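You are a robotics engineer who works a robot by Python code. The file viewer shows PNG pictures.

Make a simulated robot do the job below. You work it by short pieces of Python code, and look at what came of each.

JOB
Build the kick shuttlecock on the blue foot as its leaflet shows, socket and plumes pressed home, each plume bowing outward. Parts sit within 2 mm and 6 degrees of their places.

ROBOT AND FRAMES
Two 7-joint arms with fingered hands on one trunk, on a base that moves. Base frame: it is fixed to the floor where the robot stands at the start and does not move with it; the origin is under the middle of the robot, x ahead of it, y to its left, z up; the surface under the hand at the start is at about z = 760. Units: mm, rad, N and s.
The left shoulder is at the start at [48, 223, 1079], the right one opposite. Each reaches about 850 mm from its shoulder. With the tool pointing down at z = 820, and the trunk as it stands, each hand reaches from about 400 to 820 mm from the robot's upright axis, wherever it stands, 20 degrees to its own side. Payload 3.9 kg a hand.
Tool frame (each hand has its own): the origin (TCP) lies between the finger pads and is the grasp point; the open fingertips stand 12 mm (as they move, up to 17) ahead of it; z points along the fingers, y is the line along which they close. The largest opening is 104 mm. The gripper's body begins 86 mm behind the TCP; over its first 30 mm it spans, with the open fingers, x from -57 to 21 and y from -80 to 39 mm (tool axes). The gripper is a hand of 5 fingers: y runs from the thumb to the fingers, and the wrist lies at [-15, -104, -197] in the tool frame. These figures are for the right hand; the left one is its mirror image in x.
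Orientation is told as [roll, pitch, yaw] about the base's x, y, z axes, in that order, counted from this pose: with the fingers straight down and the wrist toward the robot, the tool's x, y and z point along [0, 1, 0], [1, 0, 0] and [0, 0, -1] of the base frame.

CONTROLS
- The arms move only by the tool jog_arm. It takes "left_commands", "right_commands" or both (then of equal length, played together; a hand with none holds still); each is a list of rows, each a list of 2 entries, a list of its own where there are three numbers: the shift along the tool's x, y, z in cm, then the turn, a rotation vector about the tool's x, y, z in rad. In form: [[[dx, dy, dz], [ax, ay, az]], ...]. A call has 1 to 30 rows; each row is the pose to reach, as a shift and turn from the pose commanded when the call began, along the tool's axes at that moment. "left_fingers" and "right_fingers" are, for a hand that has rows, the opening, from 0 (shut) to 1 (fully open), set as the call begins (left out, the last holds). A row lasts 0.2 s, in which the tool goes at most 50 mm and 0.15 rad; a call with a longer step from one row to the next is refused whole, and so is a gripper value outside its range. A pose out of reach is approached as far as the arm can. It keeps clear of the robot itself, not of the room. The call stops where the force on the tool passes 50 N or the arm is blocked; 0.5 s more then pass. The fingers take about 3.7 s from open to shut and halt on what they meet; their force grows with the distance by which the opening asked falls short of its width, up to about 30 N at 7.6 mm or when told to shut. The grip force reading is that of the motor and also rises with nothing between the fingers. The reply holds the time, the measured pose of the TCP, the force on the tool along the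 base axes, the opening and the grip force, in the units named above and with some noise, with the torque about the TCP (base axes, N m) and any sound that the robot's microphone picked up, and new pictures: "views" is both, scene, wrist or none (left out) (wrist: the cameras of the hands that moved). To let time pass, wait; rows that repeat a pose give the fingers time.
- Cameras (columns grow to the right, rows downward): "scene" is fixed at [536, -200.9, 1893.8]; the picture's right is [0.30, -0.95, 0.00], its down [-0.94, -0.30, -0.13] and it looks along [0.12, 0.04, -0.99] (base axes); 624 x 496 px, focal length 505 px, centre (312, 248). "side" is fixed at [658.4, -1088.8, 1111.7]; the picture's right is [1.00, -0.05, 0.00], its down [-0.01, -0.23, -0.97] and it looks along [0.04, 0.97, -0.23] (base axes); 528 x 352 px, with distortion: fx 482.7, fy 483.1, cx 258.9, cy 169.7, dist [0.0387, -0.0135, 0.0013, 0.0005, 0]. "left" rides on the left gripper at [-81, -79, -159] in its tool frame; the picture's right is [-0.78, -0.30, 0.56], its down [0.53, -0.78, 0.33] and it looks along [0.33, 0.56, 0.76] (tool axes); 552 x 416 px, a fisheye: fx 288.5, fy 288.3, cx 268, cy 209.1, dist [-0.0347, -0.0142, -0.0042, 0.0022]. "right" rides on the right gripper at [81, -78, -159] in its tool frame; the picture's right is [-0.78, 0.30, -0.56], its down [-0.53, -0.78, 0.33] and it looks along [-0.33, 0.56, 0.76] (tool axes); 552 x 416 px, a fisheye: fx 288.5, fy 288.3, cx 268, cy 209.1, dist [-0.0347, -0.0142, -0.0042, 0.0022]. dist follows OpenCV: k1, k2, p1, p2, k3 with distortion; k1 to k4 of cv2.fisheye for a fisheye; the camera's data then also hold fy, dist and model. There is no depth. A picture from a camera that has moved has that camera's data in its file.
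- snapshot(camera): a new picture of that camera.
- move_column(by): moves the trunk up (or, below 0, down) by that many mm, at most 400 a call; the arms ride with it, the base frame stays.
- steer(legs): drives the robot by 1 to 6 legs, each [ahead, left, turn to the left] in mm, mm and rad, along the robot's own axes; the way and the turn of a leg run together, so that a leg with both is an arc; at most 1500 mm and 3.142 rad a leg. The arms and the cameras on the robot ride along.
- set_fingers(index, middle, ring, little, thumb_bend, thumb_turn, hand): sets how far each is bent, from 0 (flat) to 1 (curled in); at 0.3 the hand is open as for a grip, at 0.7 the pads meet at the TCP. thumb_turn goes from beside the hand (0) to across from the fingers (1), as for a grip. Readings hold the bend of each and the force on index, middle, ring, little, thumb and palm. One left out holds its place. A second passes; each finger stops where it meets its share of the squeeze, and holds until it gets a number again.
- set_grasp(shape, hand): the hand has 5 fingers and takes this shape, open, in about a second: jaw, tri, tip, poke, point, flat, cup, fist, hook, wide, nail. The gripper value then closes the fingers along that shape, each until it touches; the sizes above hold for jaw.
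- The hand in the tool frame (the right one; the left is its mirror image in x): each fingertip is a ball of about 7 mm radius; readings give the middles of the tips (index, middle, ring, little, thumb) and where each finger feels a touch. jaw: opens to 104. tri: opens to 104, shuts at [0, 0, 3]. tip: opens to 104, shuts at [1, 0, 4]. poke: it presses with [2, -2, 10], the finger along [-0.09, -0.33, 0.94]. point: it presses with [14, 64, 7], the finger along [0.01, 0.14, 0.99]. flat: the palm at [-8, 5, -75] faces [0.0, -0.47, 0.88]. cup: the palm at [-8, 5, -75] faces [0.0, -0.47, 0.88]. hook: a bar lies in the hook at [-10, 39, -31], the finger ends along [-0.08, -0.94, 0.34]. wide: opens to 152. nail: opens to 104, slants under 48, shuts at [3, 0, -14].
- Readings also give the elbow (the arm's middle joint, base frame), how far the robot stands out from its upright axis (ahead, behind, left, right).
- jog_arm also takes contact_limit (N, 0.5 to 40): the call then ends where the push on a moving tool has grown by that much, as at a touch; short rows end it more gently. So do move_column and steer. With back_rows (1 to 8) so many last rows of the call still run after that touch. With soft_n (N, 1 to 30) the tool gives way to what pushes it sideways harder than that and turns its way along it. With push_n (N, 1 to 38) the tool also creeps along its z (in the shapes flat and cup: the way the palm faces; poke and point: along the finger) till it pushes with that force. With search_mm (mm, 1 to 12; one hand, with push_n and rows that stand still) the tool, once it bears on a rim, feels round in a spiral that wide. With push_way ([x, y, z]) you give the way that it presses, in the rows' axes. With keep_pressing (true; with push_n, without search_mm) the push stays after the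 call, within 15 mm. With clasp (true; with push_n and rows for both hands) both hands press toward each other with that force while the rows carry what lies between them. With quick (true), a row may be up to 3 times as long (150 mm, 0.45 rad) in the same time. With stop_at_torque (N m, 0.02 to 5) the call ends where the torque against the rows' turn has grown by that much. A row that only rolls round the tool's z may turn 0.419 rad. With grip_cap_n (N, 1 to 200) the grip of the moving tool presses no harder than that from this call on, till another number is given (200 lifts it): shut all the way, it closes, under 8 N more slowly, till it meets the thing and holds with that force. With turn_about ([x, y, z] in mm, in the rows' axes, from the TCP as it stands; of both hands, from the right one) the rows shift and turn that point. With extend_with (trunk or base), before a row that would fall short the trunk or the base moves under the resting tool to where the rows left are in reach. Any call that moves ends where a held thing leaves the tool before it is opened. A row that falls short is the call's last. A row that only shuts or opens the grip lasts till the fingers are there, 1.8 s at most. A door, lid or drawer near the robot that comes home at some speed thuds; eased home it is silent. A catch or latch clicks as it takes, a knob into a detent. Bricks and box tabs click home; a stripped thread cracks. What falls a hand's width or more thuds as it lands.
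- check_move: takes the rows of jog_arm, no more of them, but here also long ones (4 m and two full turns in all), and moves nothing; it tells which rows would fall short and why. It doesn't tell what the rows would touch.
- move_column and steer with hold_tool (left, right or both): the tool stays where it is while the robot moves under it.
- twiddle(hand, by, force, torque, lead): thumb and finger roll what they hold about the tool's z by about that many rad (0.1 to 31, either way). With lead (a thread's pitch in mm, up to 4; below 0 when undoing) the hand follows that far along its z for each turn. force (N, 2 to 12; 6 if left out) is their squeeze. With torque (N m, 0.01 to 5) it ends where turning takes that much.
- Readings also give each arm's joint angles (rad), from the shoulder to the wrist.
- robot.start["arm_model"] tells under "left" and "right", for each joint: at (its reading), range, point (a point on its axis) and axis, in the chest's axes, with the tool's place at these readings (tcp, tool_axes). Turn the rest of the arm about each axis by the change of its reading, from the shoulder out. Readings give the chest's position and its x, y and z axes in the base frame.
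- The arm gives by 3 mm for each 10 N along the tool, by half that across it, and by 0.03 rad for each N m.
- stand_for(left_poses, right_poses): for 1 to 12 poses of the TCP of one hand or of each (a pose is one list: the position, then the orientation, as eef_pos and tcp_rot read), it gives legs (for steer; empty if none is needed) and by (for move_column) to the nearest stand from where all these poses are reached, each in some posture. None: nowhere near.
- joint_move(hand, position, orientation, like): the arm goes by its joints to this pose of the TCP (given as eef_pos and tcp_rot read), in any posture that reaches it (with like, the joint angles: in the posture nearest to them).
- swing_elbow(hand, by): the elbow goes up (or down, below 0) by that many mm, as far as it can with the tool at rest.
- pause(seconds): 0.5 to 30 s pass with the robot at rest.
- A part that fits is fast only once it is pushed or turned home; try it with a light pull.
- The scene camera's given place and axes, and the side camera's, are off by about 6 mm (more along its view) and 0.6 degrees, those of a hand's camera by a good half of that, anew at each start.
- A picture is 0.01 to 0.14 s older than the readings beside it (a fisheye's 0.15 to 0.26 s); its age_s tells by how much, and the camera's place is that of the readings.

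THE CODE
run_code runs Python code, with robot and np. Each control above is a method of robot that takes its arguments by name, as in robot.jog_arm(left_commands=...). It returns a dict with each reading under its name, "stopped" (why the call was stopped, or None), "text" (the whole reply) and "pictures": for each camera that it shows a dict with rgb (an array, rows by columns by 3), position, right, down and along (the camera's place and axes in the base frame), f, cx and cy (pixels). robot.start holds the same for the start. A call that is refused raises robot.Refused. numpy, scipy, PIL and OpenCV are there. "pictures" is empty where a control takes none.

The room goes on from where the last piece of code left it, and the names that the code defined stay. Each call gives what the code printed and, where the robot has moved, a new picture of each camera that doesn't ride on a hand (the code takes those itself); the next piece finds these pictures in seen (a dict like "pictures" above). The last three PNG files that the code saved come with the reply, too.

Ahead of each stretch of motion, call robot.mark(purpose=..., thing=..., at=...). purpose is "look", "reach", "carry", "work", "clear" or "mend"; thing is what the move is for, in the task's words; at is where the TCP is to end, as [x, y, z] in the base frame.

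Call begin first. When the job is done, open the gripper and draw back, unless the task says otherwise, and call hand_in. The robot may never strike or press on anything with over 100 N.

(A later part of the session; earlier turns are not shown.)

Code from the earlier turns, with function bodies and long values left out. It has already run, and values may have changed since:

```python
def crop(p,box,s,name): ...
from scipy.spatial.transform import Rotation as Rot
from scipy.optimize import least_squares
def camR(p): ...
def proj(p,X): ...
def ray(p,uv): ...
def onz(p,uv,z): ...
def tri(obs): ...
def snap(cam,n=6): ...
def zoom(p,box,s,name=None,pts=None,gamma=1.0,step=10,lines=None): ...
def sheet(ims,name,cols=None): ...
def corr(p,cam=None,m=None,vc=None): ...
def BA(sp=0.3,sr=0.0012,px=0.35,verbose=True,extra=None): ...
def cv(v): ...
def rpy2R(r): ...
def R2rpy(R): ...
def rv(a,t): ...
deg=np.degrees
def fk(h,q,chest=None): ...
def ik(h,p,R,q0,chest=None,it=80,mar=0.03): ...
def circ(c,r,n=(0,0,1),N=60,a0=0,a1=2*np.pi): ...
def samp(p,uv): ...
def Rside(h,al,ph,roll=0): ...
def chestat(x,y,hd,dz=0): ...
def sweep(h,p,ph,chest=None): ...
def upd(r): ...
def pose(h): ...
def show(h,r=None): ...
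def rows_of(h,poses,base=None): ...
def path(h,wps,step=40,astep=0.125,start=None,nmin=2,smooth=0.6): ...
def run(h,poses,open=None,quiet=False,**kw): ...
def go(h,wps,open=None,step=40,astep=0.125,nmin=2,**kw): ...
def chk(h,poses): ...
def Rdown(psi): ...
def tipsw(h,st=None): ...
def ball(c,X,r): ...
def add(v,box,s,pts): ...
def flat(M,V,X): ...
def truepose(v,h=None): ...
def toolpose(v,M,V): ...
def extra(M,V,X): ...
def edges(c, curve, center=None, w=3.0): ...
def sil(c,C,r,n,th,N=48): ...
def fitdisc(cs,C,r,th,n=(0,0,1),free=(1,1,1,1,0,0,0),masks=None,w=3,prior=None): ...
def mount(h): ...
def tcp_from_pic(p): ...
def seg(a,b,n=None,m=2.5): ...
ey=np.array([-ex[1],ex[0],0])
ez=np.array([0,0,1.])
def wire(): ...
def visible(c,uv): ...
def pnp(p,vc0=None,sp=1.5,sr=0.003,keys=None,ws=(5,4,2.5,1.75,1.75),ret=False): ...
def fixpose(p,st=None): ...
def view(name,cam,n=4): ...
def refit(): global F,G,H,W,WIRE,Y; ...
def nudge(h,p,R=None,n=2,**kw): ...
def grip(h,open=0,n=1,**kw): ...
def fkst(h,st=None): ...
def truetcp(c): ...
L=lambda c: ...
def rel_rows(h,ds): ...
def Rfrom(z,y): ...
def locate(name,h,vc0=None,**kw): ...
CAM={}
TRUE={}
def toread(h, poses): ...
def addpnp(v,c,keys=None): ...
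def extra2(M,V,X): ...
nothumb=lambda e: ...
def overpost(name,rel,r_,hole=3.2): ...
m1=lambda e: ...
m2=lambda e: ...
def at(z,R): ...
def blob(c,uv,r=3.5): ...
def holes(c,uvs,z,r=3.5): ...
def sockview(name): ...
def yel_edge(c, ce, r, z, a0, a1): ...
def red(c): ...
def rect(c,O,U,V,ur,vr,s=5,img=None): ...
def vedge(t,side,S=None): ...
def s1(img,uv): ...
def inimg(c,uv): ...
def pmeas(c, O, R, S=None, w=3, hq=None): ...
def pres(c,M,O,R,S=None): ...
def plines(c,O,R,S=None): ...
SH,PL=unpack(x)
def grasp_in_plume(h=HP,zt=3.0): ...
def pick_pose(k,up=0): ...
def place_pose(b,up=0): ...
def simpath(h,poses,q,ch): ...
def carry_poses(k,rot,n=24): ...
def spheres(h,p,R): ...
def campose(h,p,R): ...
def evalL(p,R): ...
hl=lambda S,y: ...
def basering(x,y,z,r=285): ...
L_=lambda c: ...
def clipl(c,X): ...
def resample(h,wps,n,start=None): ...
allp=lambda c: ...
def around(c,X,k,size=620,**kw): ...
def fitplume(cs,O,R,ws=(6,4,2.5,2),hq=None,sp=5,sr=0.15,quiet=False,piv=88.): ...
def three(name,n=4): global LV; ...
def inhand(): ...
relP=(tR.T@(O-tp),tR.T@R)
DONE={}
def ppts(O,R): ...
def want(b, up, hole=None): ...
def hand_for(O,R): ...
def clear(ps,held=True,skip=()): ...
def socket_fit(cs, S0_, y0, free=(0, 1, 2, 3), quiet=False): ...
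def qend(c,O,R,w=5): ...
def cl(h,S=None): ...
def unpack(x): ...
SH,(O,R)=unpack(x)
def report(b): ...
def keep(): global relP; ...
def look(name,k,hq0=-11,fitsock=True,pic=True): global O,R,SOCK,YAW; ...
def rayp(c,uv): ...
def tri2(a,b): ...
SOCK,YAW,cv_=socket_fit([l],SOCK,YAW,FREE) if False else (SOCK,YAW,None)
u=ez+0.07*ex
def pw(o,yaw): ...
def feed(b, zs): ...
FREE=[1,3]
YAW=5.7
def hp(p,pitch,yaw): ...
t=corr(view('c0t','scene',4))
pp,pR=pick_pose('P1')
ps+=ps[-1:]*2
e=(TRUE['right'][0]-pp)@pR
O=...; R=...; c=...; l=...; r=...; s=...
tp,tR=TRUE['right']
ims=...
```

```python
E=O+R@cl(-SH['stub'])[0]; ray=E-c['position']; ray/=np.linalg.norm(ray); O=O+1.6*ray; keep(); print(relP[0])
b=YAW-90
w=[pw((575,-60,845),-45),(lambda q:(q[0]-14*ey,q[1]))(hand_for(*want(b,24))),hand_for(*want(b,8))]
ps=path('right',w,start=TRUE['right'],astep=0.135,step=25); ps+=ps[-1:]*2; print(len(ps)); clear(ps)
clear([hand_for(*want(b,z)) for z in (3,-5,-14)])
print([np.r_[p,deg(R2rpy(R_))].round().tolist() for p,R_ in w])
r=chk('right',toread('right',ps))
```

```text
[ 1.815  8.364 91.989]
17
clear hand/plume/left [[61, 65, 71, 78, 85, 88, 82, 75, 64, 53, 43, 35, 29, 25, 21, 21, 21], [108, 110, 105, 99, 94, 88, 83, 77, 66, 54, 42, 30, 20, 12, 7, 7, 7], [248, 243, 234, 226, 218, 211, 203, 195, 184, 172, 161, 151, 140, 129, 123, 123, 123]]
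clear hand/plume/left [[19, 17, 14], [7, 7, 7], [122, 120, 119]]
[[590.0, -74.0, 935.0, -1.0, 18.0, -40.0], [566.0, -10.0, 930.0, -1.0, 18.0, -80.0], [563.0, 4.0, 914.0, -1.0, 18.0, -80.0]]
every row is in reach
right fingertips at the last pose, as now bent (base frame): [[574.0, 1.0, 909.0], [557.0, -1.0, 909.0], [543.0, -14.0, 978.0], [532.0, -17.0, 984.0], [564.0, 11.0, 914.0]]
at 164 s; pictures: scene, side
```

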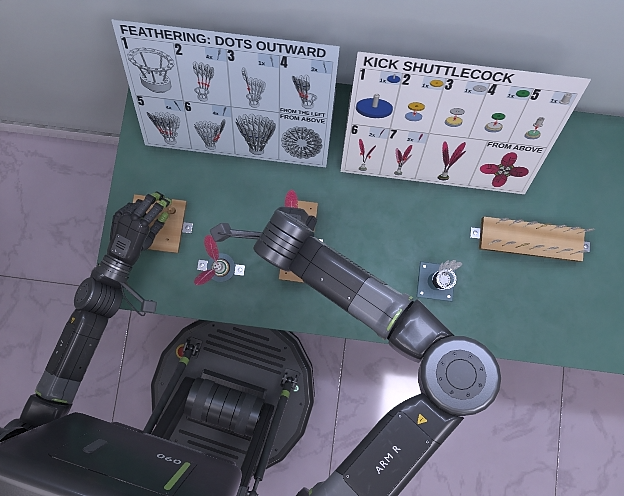

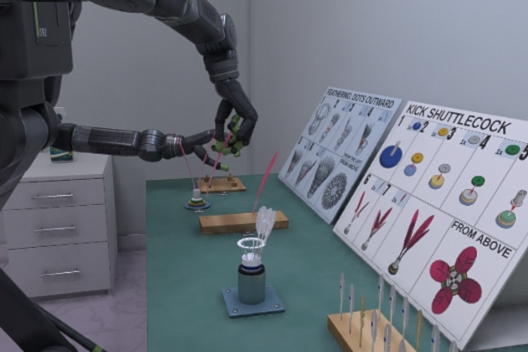

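```python
w[-1]=(w[-1][0]-2*ey,w[-1][1])
ps=path('right',w,start=TRUE['right'],astep=0.135,step=25); ps+=ps[-1:]*2
run('right',toread('right',ps))
c,l,s=three('c4'); SOCK,YAW_,cv_=socket_fit([c,l],SOCK,YAW,FREE)
O,R=inhand(); report(b)
def pics(O,R,cs):
    c,l,s=cs
    sheet([around(cc,O+R@cl(45)[0],kk,lines=plines(cc,O,R),gamma=.7,step=20) for cc,kk in((c,70),(l,130),(s,48))]+[around(cc,SOCK+[0,0,6],kk,pts=proj(cc,np.r_[cl([-SH['stub'],-8,-3,2,7,12])@R.T+O,hl(SOCK,YAW)]),gamma=.8) for cc,kk in((c,18),(l,28),(s,15))],'a.png',3)
pics(O,R,(c,l,s))
```

```text
stopped: None | t 167.6 {'left_mean force': [0.12, -0.13, 0.2], 'right_mean force': [-0.05, 0.11, 0.02], 'right_touch': [[8.0, 1.9, 3.7], [-8.1, 1.3, 3.2], None, None, [-0.7, 0.5, 3.0]], "right joints allow a turn about the tool's z of": [3.491, -3.665]}
right pos [565.6, 3.8, 915.8] rot [ -0.5  17.8 -79.9] F [0.2, -1.1, 1.4] T [-0.01, 0.05, 0.01] w 0.2 gf 8.2 ff [3.0, 3.9, 0.0, 0.0, 7.0, 0.1]
  idx [7.0, 6.4, 2.8] thumb [0.2, -6.1, 2.9] q [1.408, 0.089, -1.702, 1.679, -1.796, 1.778, -0.134] elbow [541.8, -259.6, 1176.4]
pnp [0.502 1.663 0.281] [ 0.175 -0.077 -0.111] n 326 inl 0.88 med 0.17
c4 read [565.6, 3.8, 915.8] fk [563.9   3.5 914.8] true [566.26   6.15 915.85]
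pnp [0.789 0.372 0.149] [ 0.015  0.056 -0.016] n 318 inl 0.79 med 0.2
socket [560.21  28.69 802.45   5.05   8.5    2.15   4.49] [(np.float64(0.3), np.float64(-0.06)), (np.float64(-0.02), np.float64(0.0))] 0.13
end-hole [3.35 2.25 9.67] stub dir [ 0.001 -0.04   0.999] turn needed [-0.06  0.15  0.01]
at 168 s; pictures: scene, side, a.png
```

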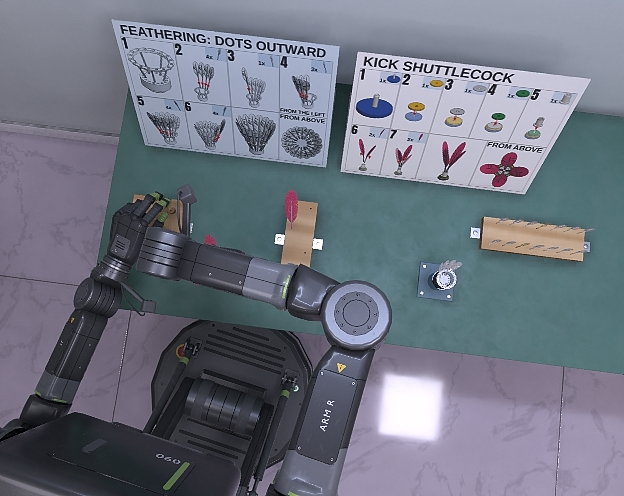

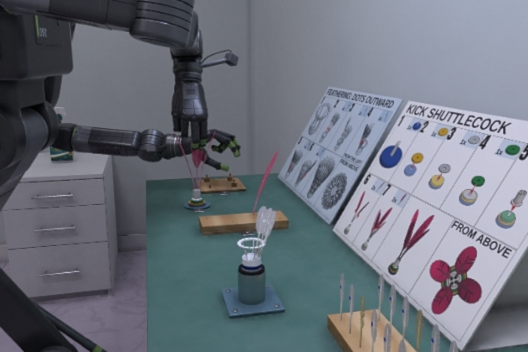

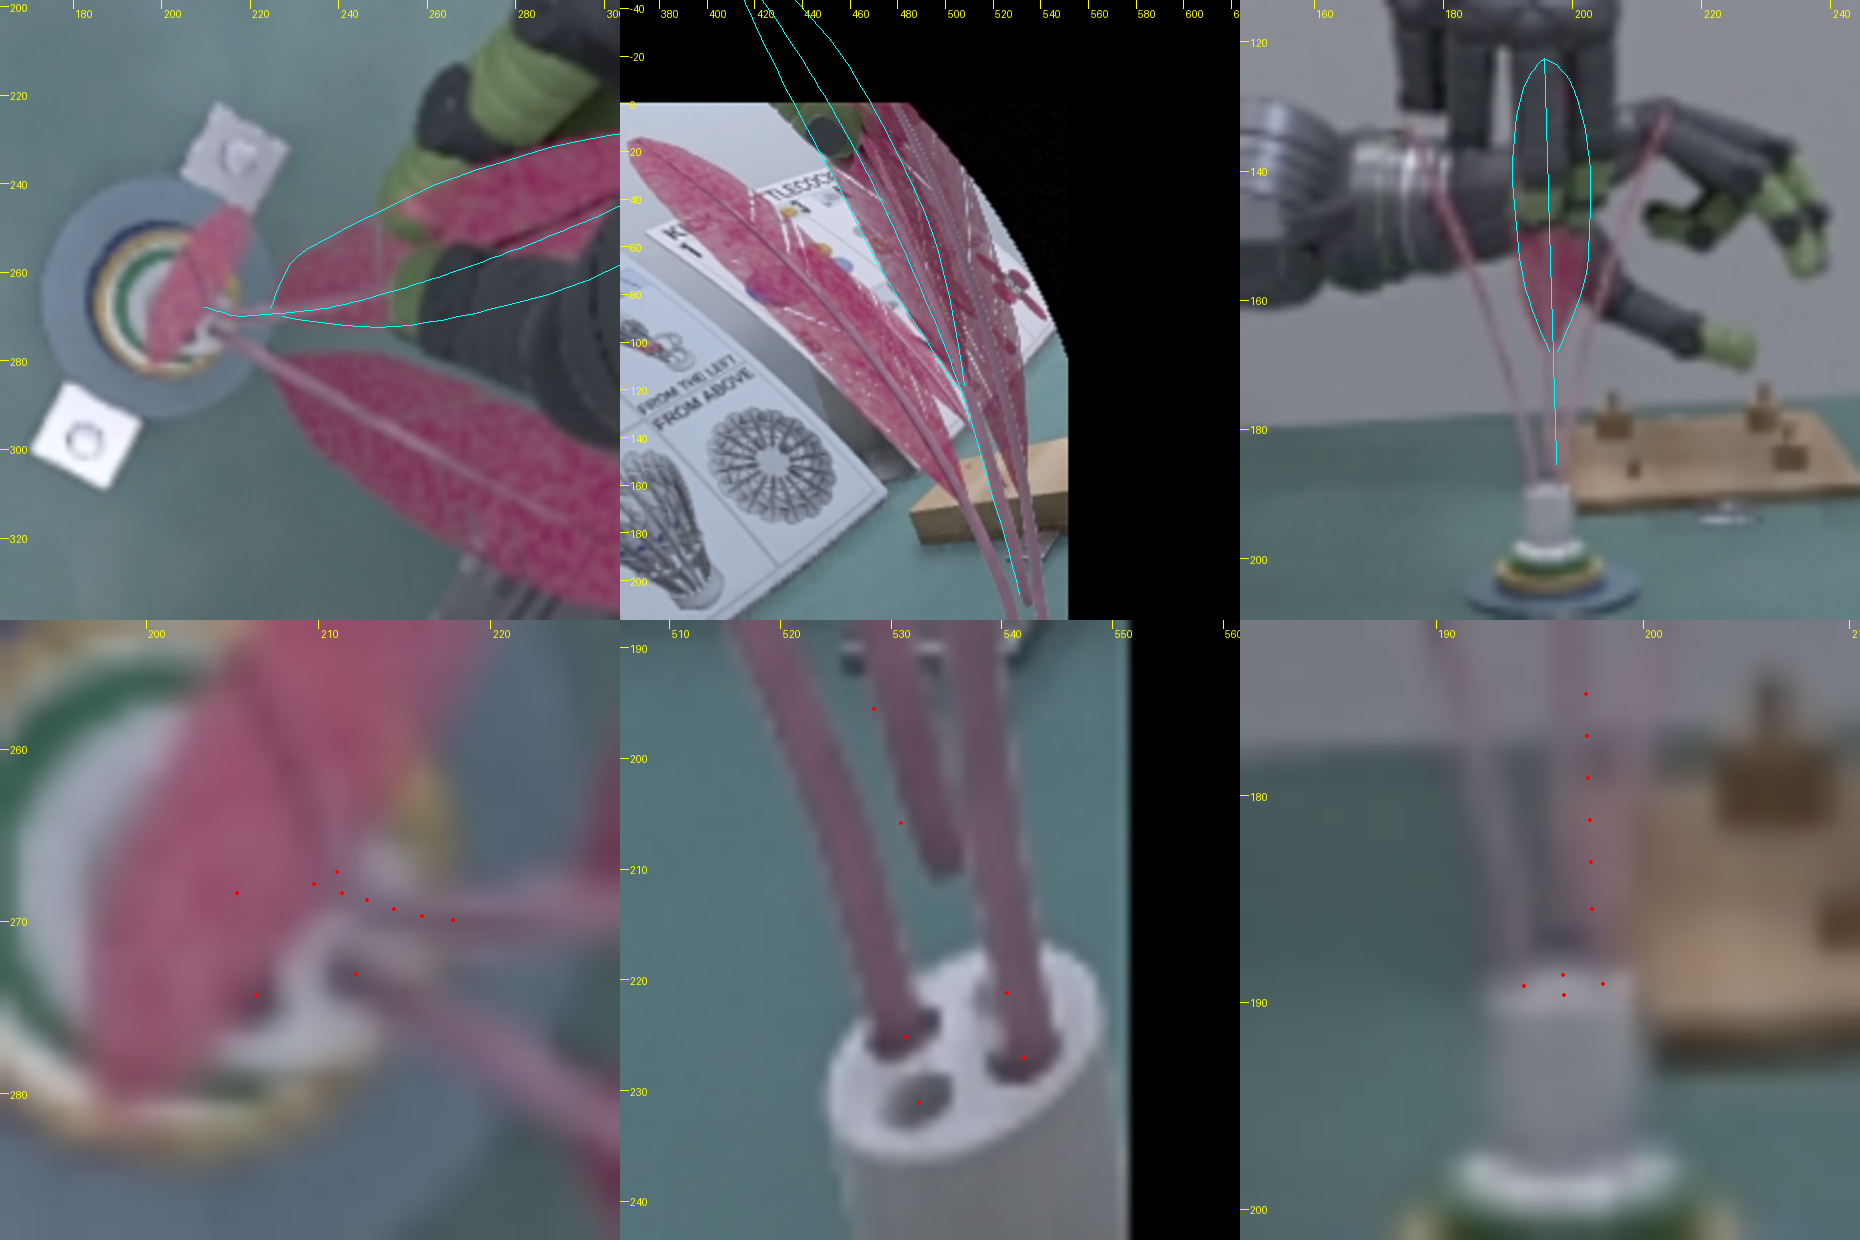

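```python
import cv2
def omask(c,grow=1.5):
    H,W=c['rgb'].shape[:2]; m=np.zeros((H*4,W*4),np.uint8); t=np.linspace(0,1,30)
    for O_,R_ in {**DONE,**PL}.values():
        El,Er=[proj(c,vedge(t,sd)@R_.T+O_) for sd in(1,-1)]
        for i in range(len(t)-1): cv2.fillConvexPoly(m,cv2.convexHull((np.array([El[i],El[i+1],Er[i+1],Er[i]])*4+1.5).round().astype(np.int32)),255)
        X=cl(np.linspace(0,138,40))@R_.T+O_; Q=proj(c,X)
        for i in range(39): cv2.line(m,tuple(int(v) for v in (Q[i]*4+1.5).round()),tuple(int(v) for v in (Q[i+1]*4+1.5).round()),255,max(1,int(4*2.6*c['f']/np.linalg.norm(X[i]-c['position']))))
    return cv2.distanceTransform(255-m,cv2.DIST_L2,3)/4
def fit2(cs,O,R,ws=(6,4,2.5,2),hq=None,endcam=None,sp=5,sr=0.15,piv=88.,margin=1.2):
    x=np.zeros(6); pv=cl(piv)[0]; c0=O+R@pv; DM=[omask(c) for c in cs]
    def un(x): Rn=Rot.from_rotvec(x[3:]).as_matrix()@R; return c0+x[:3]-Rn@pv,Rn
    for it,w in enumerate(ws):
        MM=[[m for m in pmeas(c,*un(x),w=min(w,2.5) if c['cam']!='left' else w,hq=hq) if D[int(np.clip(m[2][1]*4+2,0,D.shape[0]-1)),int(np.clip(m[2][0]*4+2,0,D.shape[1]-1))]>(margin+(1.8 if m[0] in(0,2) else .5))] for c,D in zip(cs,DM)]; sc=max(.4,(w-1.5)/2.5)
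        eu=None
        if endcam is not None and it>=2:
            O_,R_=un(x); h_=qend(endcam,O_,R_,w=2.5); eu=proj(endcam,cl(h_[0]+0.7)@R_.T+O_)[0]; tt=proj(endcam,cl(h_[0]+1.7)@R_.T+O_)[0]-eu; tt/=np.linalg.norm(tt)
        def f(x):
            d=np.concatenate([pres(c,M,*un(x)) for c,M in zip(cs,MM)]); O_,R_=un(x)
            return np.r_[np.sign(d)*sc*np.sqrt(np.log1p((d/sc)**2))/.5,x[:3]/sp,x[3:]/sr,[] if eu is None else [(proj(endcam,cl(-SH['stub'])@R_.T+O_)[0]-eu)@tt/.3]]
        sol=least_squares(f,x,x_scale=[1,1,1,.01,.01,.01]); x=sol.x
    On,Rn=un(x); sd=np.sqrt(np.diag(np.linalg.inv(sol.jac.T@sol.jac)))
    print('plume O',On.round(2),'ypr',deg(Rot.from_matrix(Rn).as_euler('ZYX')).round(2),'sd',sd[:3].round(2),deg(sd[3:]).round(2),[(len(M),sum(m[0]==0 for m in M),round(float(np.median(np.abs(pres(c,M,On,Rn)))),2) if M else None) for c,M in zip(cs,MM)])
    return On,Rn
c['cx']=268.; c['cy']=209.1
O,R=inhand(); E=O+R@cl(-SH['stub'])[0]; ray=E-c['position']; ray/=np.linalg.norm(ray)
O,R=fit2([c,l,s],O+2.2*ray,R,ws=(3,3,2.5,2),hq=np.arange(-11,27,1.),endcam=l); d=report(b); pics(O,R,(c,l,s))
print('B check'); _=fitplume([c,l,s],*DONE['B'],ws=(2.5,2),hq=np.arange(2,27,1.))
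```

```text
plume O [562.62  25.52 823.64] ypr [-82.12  -4.96  -0.02] sd [0.11 0.17 0.17] [0.12 0.25 0.87] [(53, 17, 0.23), (30, 20, 0.08), (21, 0, 0.34)]
end-hole [1.99 1.26 7.57] stub dir [ 0.005 -0.032  0.999] turn needed [ 0.39  0.02 -2.57]
B check
plume O [555.69  28.03 802.69] yaw,pitch,roll [-173.04   -4.42    1.09] sd [0.22 0.11 0.41] [0.39 0.21 1.3 ] [(73, 0.17), (30, 0.13), (11, 0.07)]
at 168 s; pictures: a.png
```

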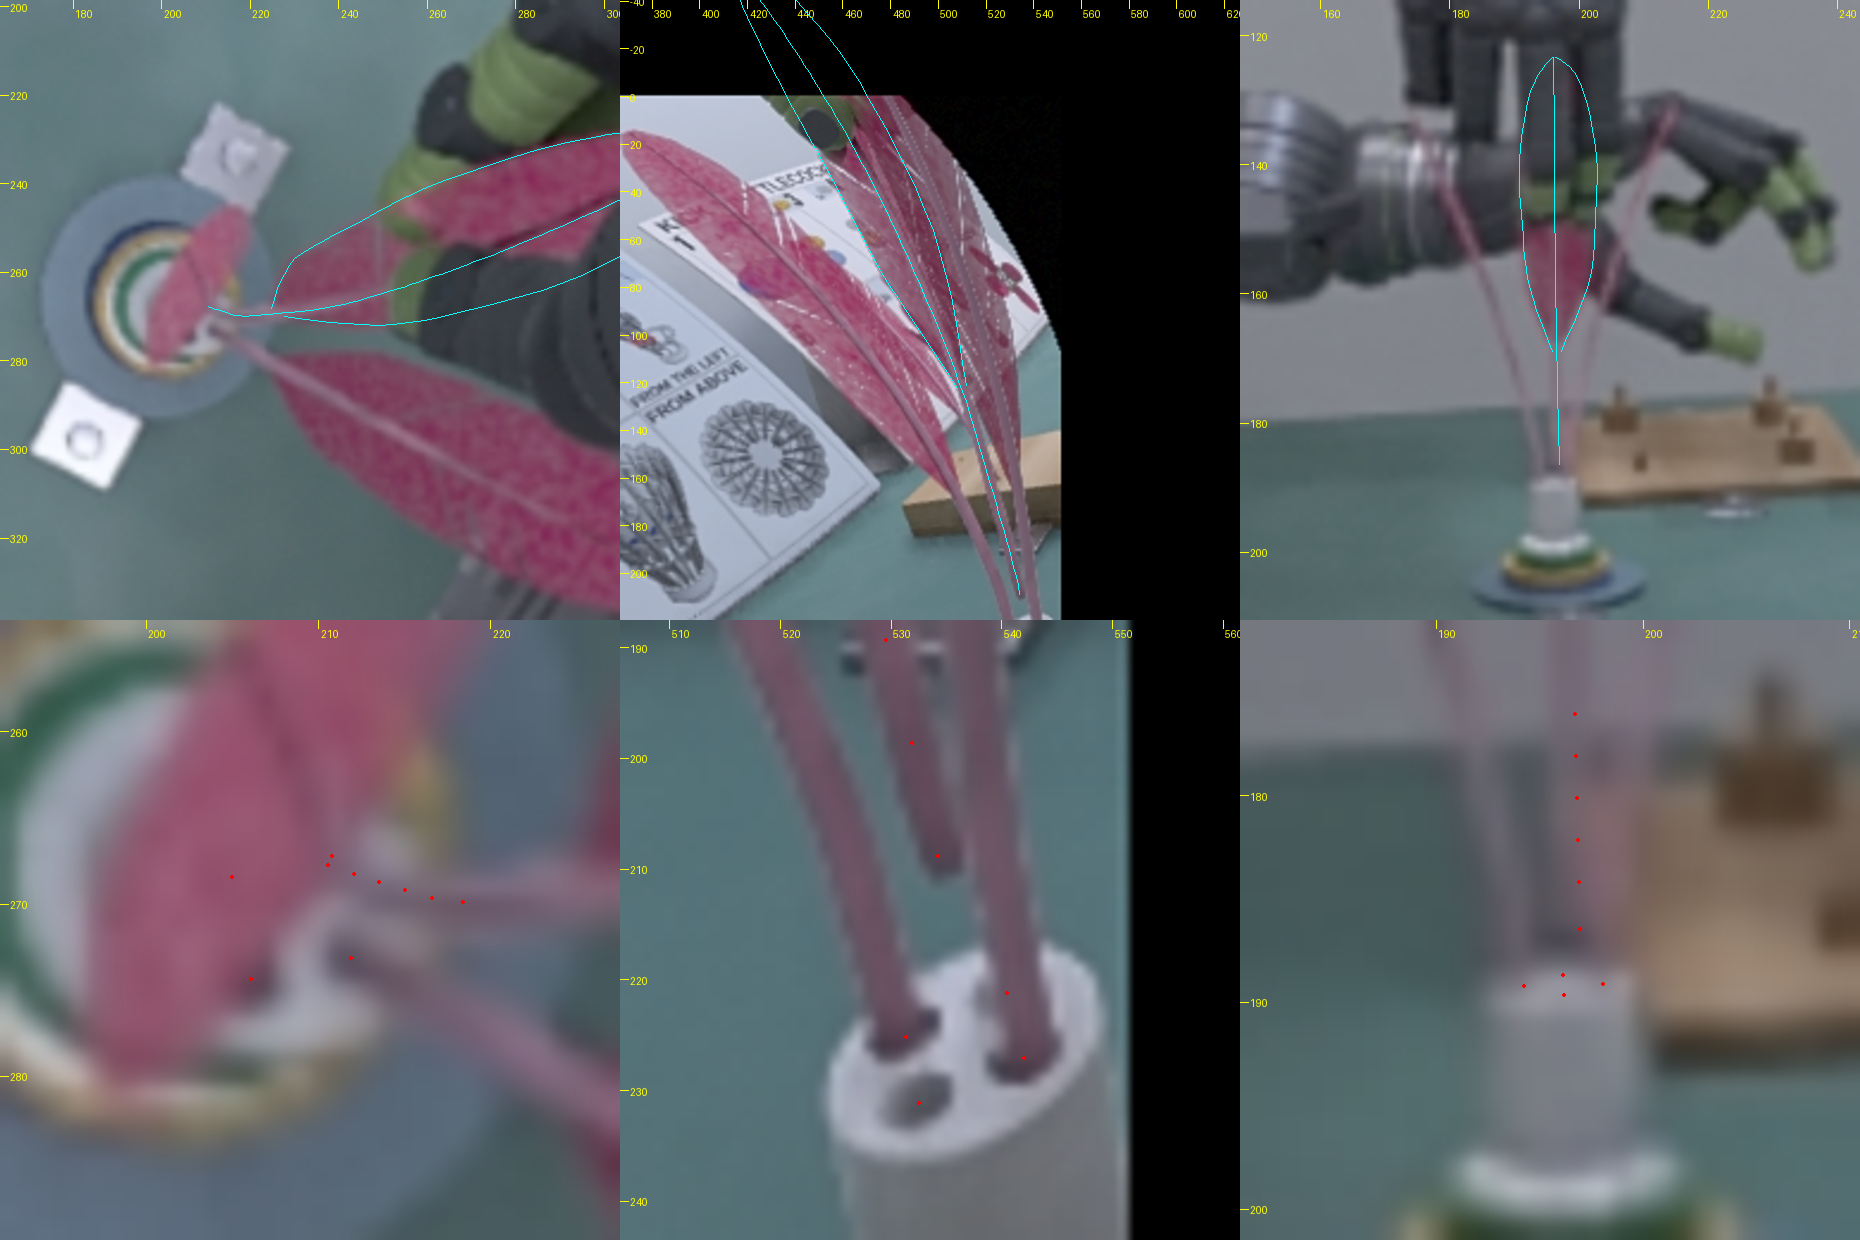

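```python
keep(); print(relP[0]); YAW=5.3; b=YAW-90; SOCK=np.array([560.3,28.65,802.43])
ps=path('right',[hand_for(*want(b,3))],start=TRUE['right'],step=4); ps+=ps[-1:]*2
run('right',toread('right',ps))
def look2(name,k,hq0=-11,end=True,rightsock=False):
    global O,R,SOCK,c,l,s
    c,l,s=three(name)
    # align the left picture on the socket, which has not moved
    S_,Y_,cv_=socket_fit([c,l] if rightsock else [l],SOCK,YAW,FREE)
    if rightsock: SOCK=S_
    else:
        dd=proj(l,S_[None])[0]-proj(l,SOCK[None])[0]; l['cx']+=dd[0]; l['cy']+=dd[1]; print('left shift',dd.round(2))
    O,R=inhand(); print('by the hand:',end=' '); report(YAW+90*k)
    O,R=fit2([c,l,s],O,R,ws=(3,3,2.5,2),hq=np.arange(hq0,27,1.),endcam=l if end else None,sp=.7); d=report(YAW+90*k); pics(O,R,(c,l,s)); return d
d=look2('c5',3,end=False)
```

```text
[ 0.367  9.619 93.801]
stopped: None | t 168.9 {'left_mean force': [0.35, 0.01, -0.19], 'right_mean force': [-0.13, 0.38, -0.39], 'right_touch': [[8.9, 1.8, 3.7], [-7.7, 1.3, 3.3], None, None, [0.4, 0.6, 3.2]], "right joints allow a turn about the tool's z of": [3.491, -3.84]}
right pos [562.6, 0.8, 910.4] rot [ -0.5  18.3 -82.3] F [0.1, -0.5, 0.1] T [-0.02, 0.01, 0.03] w 0.2 gf 7.4 ff [3.1, 4.2, 0.0, 0.0, 7.4, 0.0]
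  idx [9.3, 6.7, 4.3] thumb [0.0, -6.0, 3.5] q [1.395, 0.101, -1.702, 1.688, -1.796, 1.772, -0.094] elbow [539.3, -264.6, 1172.8]
pnp [0.724 2.364 0.38 ] [ 0.153 -0.124 -0.093] n 322 inl 0.89 med 0.18
c5 read [562.6, 0.8, 910.4] fk [561.5   0.3 910.1] true [563.64   3.76 910.51]
pnp [0.828 0.445 0.512] [ 0.002  0.13  -0.008] n 318 inl 0.79 med 0.21
socket [559.1   29.66 803.22   3.86   8.41   2.17   4.47] [(np.float64(-0.01), np.float64(-0.0))] 0.12
left shift [0.06 0.12]
by the hand: end-hole [-0.04 -0.06  2.42] stub dir [ 0.005 -0.041  0.999] turn needed [-0.1  -0.07 -0.16]
plume O [559.04  24.97 818.82] ypr [-85.39  -3.6   -1.36] sd [0.15 0.17 0.47] [0.24 0.32 0.99] [(53, 16, 0.16), (11, 0, 0.12), (24, 0, 0.16)]
end-hole [-2.02  1.04  2.77] stub dir [ 0.028 -0.054  0.998] turn needed [-0.85 -1.44  0.79]
at 169 s; pictures: scene, side, a.png
```

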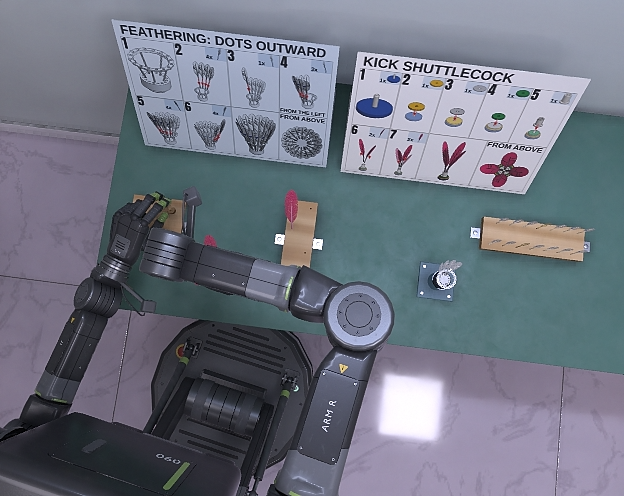

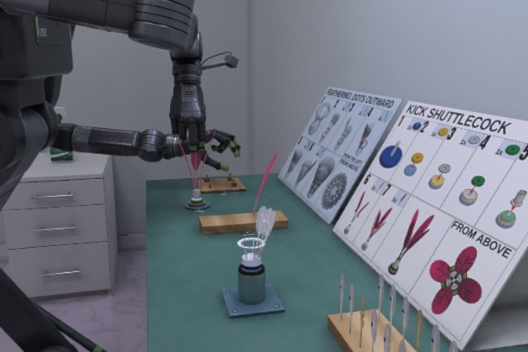

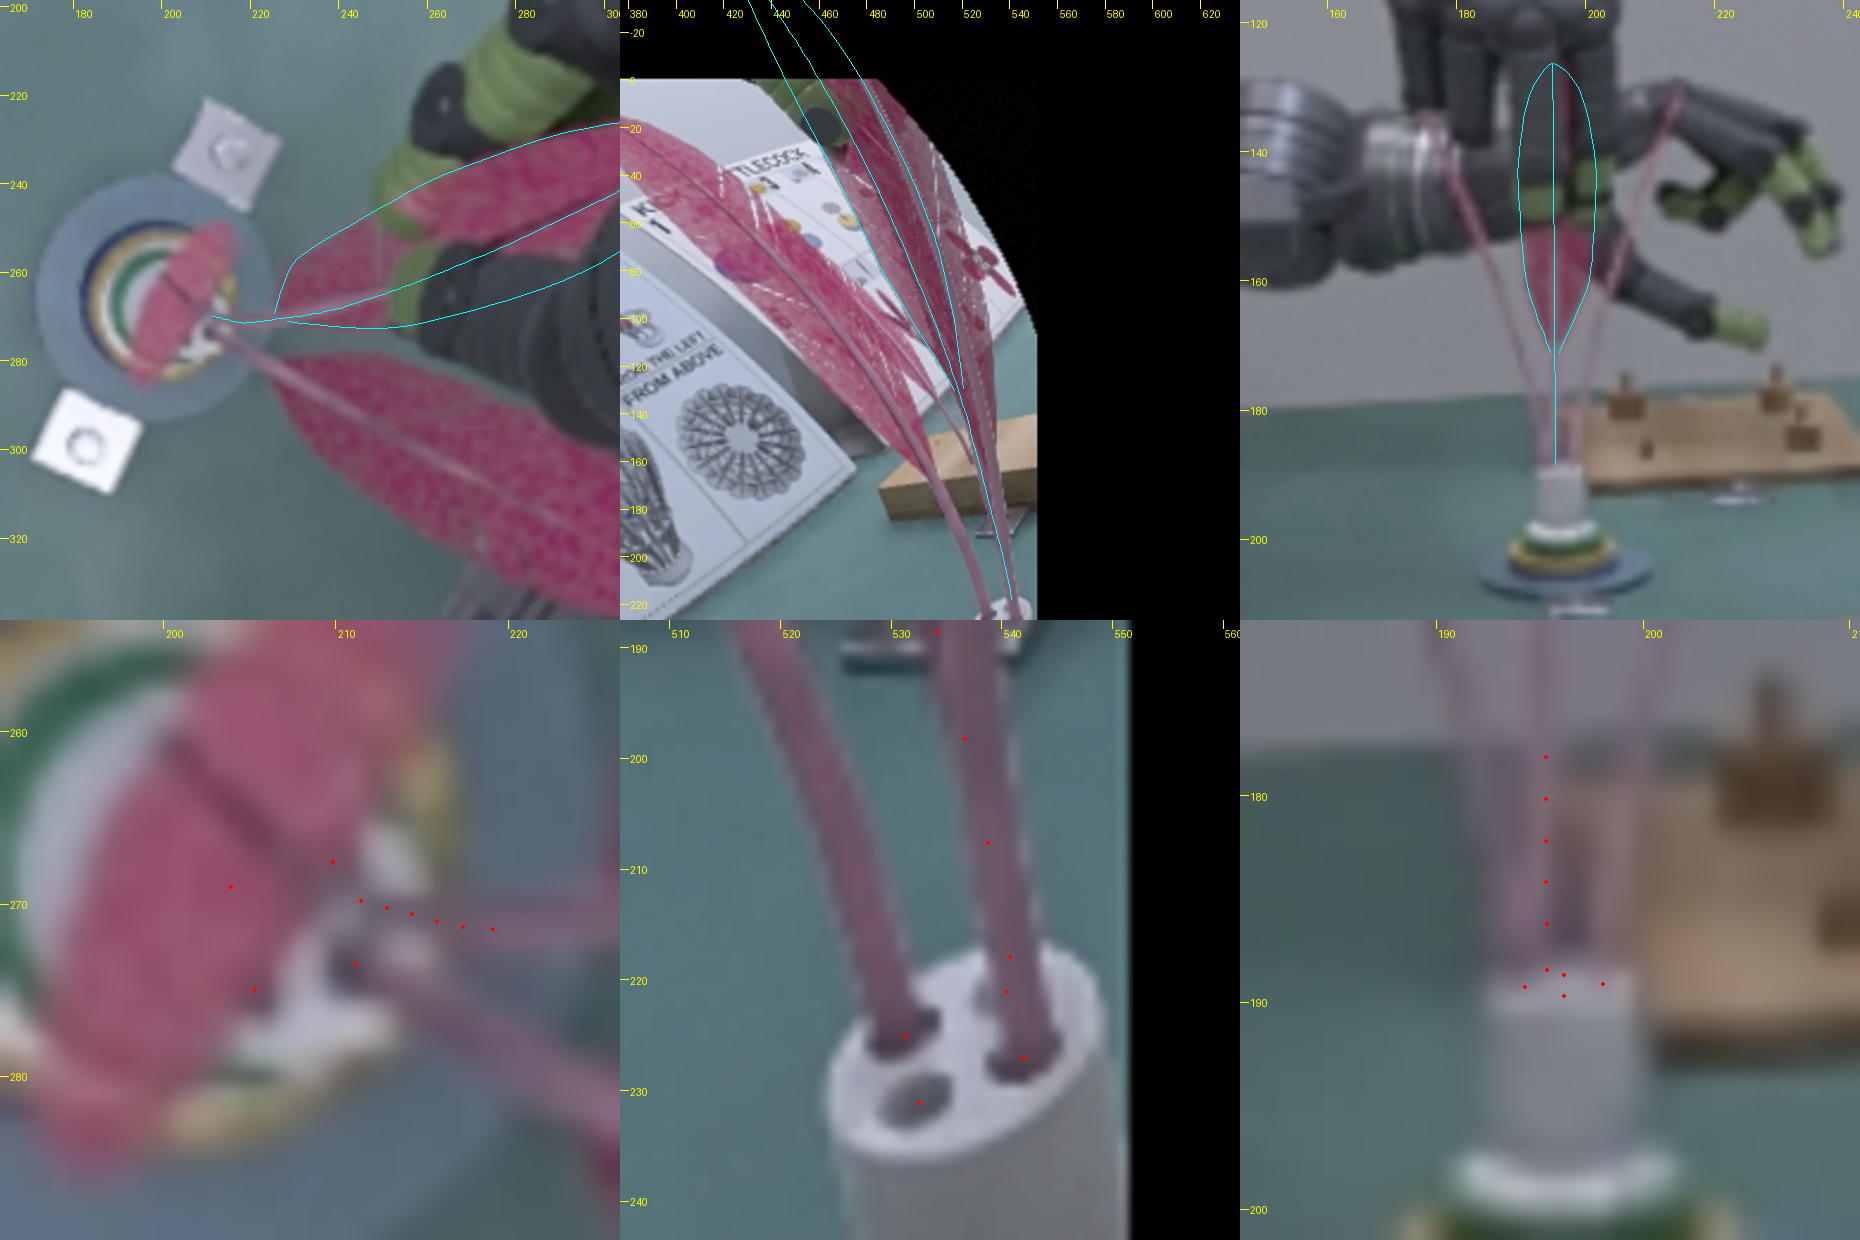

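```python
keep()
r=run('right',feed(b,(2.4,2.0,2.0,2.0)))
d=look2('c6',3,end=False)
```

```text
stopped: None | t 169.8 {'left_mean force': [-0.12, 0.21, -0.07], 'right_mean force': [0.1, -0.25, 0.23], 'right_touch': [[8.8, 1.7, 3.8], [-8.4, 0.5, 2.9], None, None, [0.3, -0.3, 2.9]], "right joints allow a turn about the tool's z of": [3.491, -3.84]}
right pos [564.3, -0.0, 909.4] rot [ -0.5  18.3 -82.3] F [0.8, -0.7, -0.2] T [0.0, 0.01, -0.01] w 0.2 gf 7.6 ff [3.1, 4.3, 0.0, 0.0, 7.5, 0.1]
  idx [9.3, 6.7, 4.3] thumb [0.0, -6.0, 3.5] q [1.395, 0.103, -1.703, 1.684, -1.796, 1.77, -0.099] elbow [539.3, -264.6, 1172.8]
pnp [0.773 2.269 0.438] [ 0.146 -0.104 -0.063] n 321 inl 0.9 med 0.17
c6 read [564.3, -0.0, 909.4] fk [562.9  -0.6 909.5] true [565.35   2.8  909.6 ]
pnp [0.855 0.269 0.503] [-0.003  0.132 -0.004] n 317 inl 0.78 med 0.23
socket [558.88  29.84 803.37   5.23   8.41   2.11   4.51] [(np.float64(-0.01), np.float64(-0.01))] 0.12
left shift [0.08 0.13]
by the hand: end-hole [-0.36  0.07  1.86] stub dir [ 0.028 -0.054  0.998] turn needed [-0.85 -1.46  0.76]
plume O [560.64  23.78 817.79] ypr [-84.65  -3.73  -1.32] sd [0.14 0.17 0.47] [0.22 0.32 0.99] [(60, 23, 0.14), (11, 0, 0.1), (20, 0, 0.24)]
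end-hole [-0.41 -0.18  1.74] stub dir [ 0.028 -0.052  0.998] turn needed [-0.72 -1.39  0.04]
at 170 s; pictures: scene, side, a.png
```

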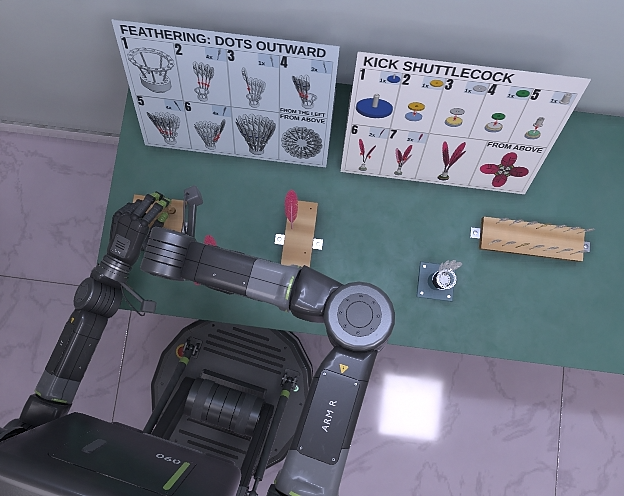

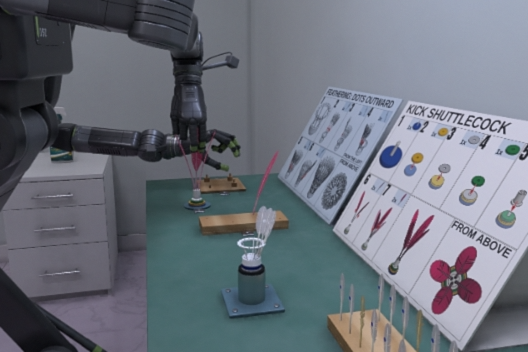

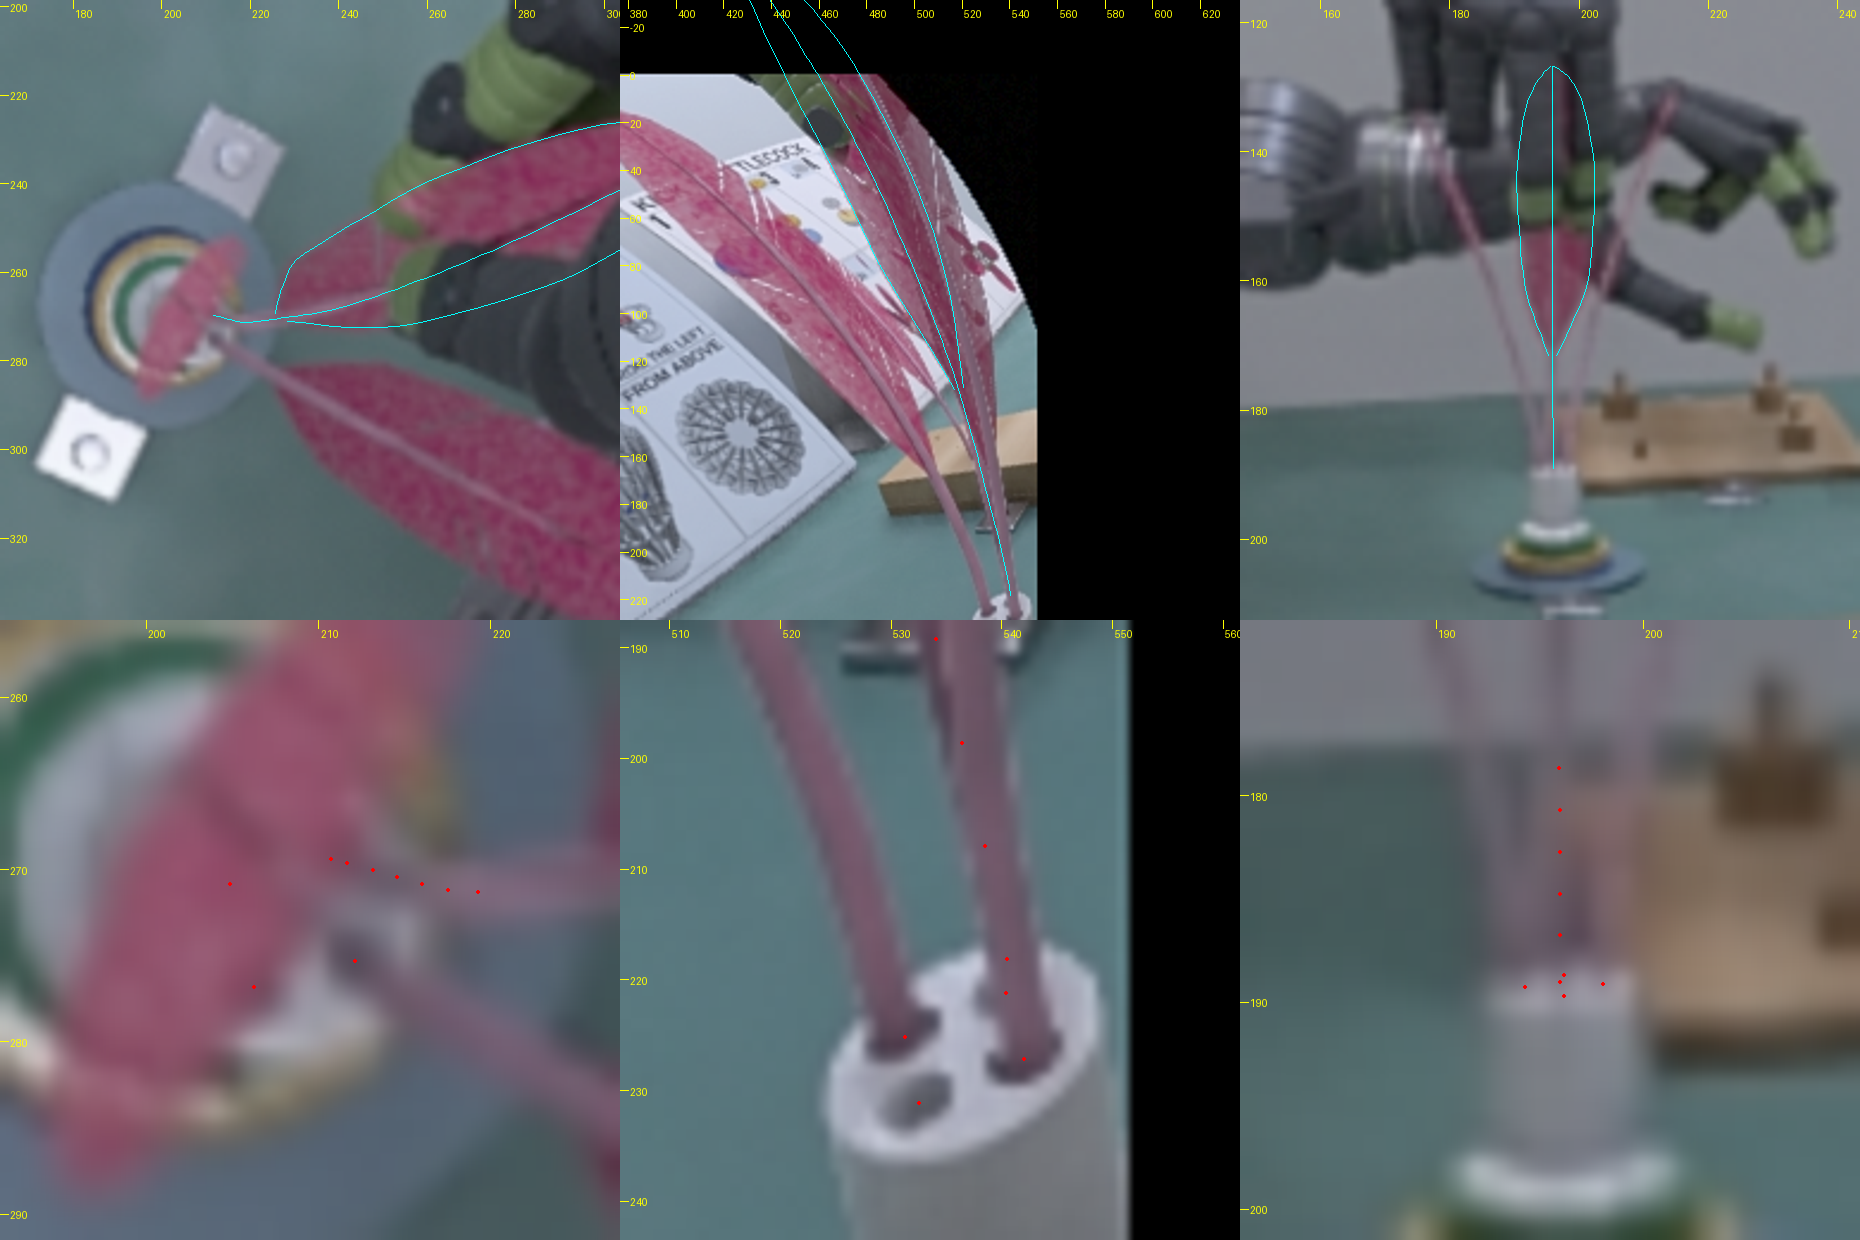

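```python
keep()
r=run('right',feed(b,(1.1,0.3,-0.8,-2,-3.5,-5,-5)),contact_limit=2.5); print(r.get('heard'))
FREE=[1]; d=look2('c7',3,hq0=-5,end=False)
```

```text
stopped: None | t 171.6 {'right_touch': [[9.3, 0.7, 3.3], [-8.3, 0.8, 3.1], None, None, [-0.2, 0.1, 3.4]], "right joints allow a turn about the tool's z of": [3.491, -3.84]}
right pos [565.3, 1.3, 901.3] rot [ -0.5  18.3 -82.3] F [0.1, -0.5, -0.8] T [-0.01, 0.01, 0.0] w 0.2 gf 7.9 ff [3.3, 3.7, 0.0, 0.1, 7.1, 0.0]
  idx [9.3, 6.7, 4.3] thumb [-0.4, -6.6, 2.9] q [1.382, 0.099, -1.714, 1.674, -1.808, 1.758, -0.103] elbow [537.6, -262.2, 1168.6]
None
pnp [0.112 1.841 1.226] [ 0.129 -0.089 -0.103] n 320 inl 0.88 med 0.18
c7 read [565.3, 1.3, 901.3] fk [562.1   0.2 901.3] true [565.62   3.68 902.32]
pnp [0.724 0.332 0.533] [-0.     0.135 -0.004] n 315 inl 0.79 med 0.21
socket [559.18  29.54 803.09   3.44   8.42   2.1    4.44] [(np.float64(-0.01), np.float64(-0.0))] 0.11
left shift [0.13 0.19]
by the hand: end-hole [-0.16  0.67 -5.54] stub dir [ 0.028 -0.051  0.998] turn needed [-0.71 -1.4   0.08]
plume O [561.18  24.47 810.37] ypr [-84.75  -4.19  -1.35] sd [0.14 0.16 0.48] [0.24 0.32 0.99] [(50, 13, 0.14), (9, 0, 0.16), (13, 0, 0.16)]
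end-hole [ 0.13  0.39 -5.68] stub dir [ 0.027 -0.044  0.999] turn needed [-0.26 -1.38  0.15]
at 172 s; pictures: scene, side, a.png
```

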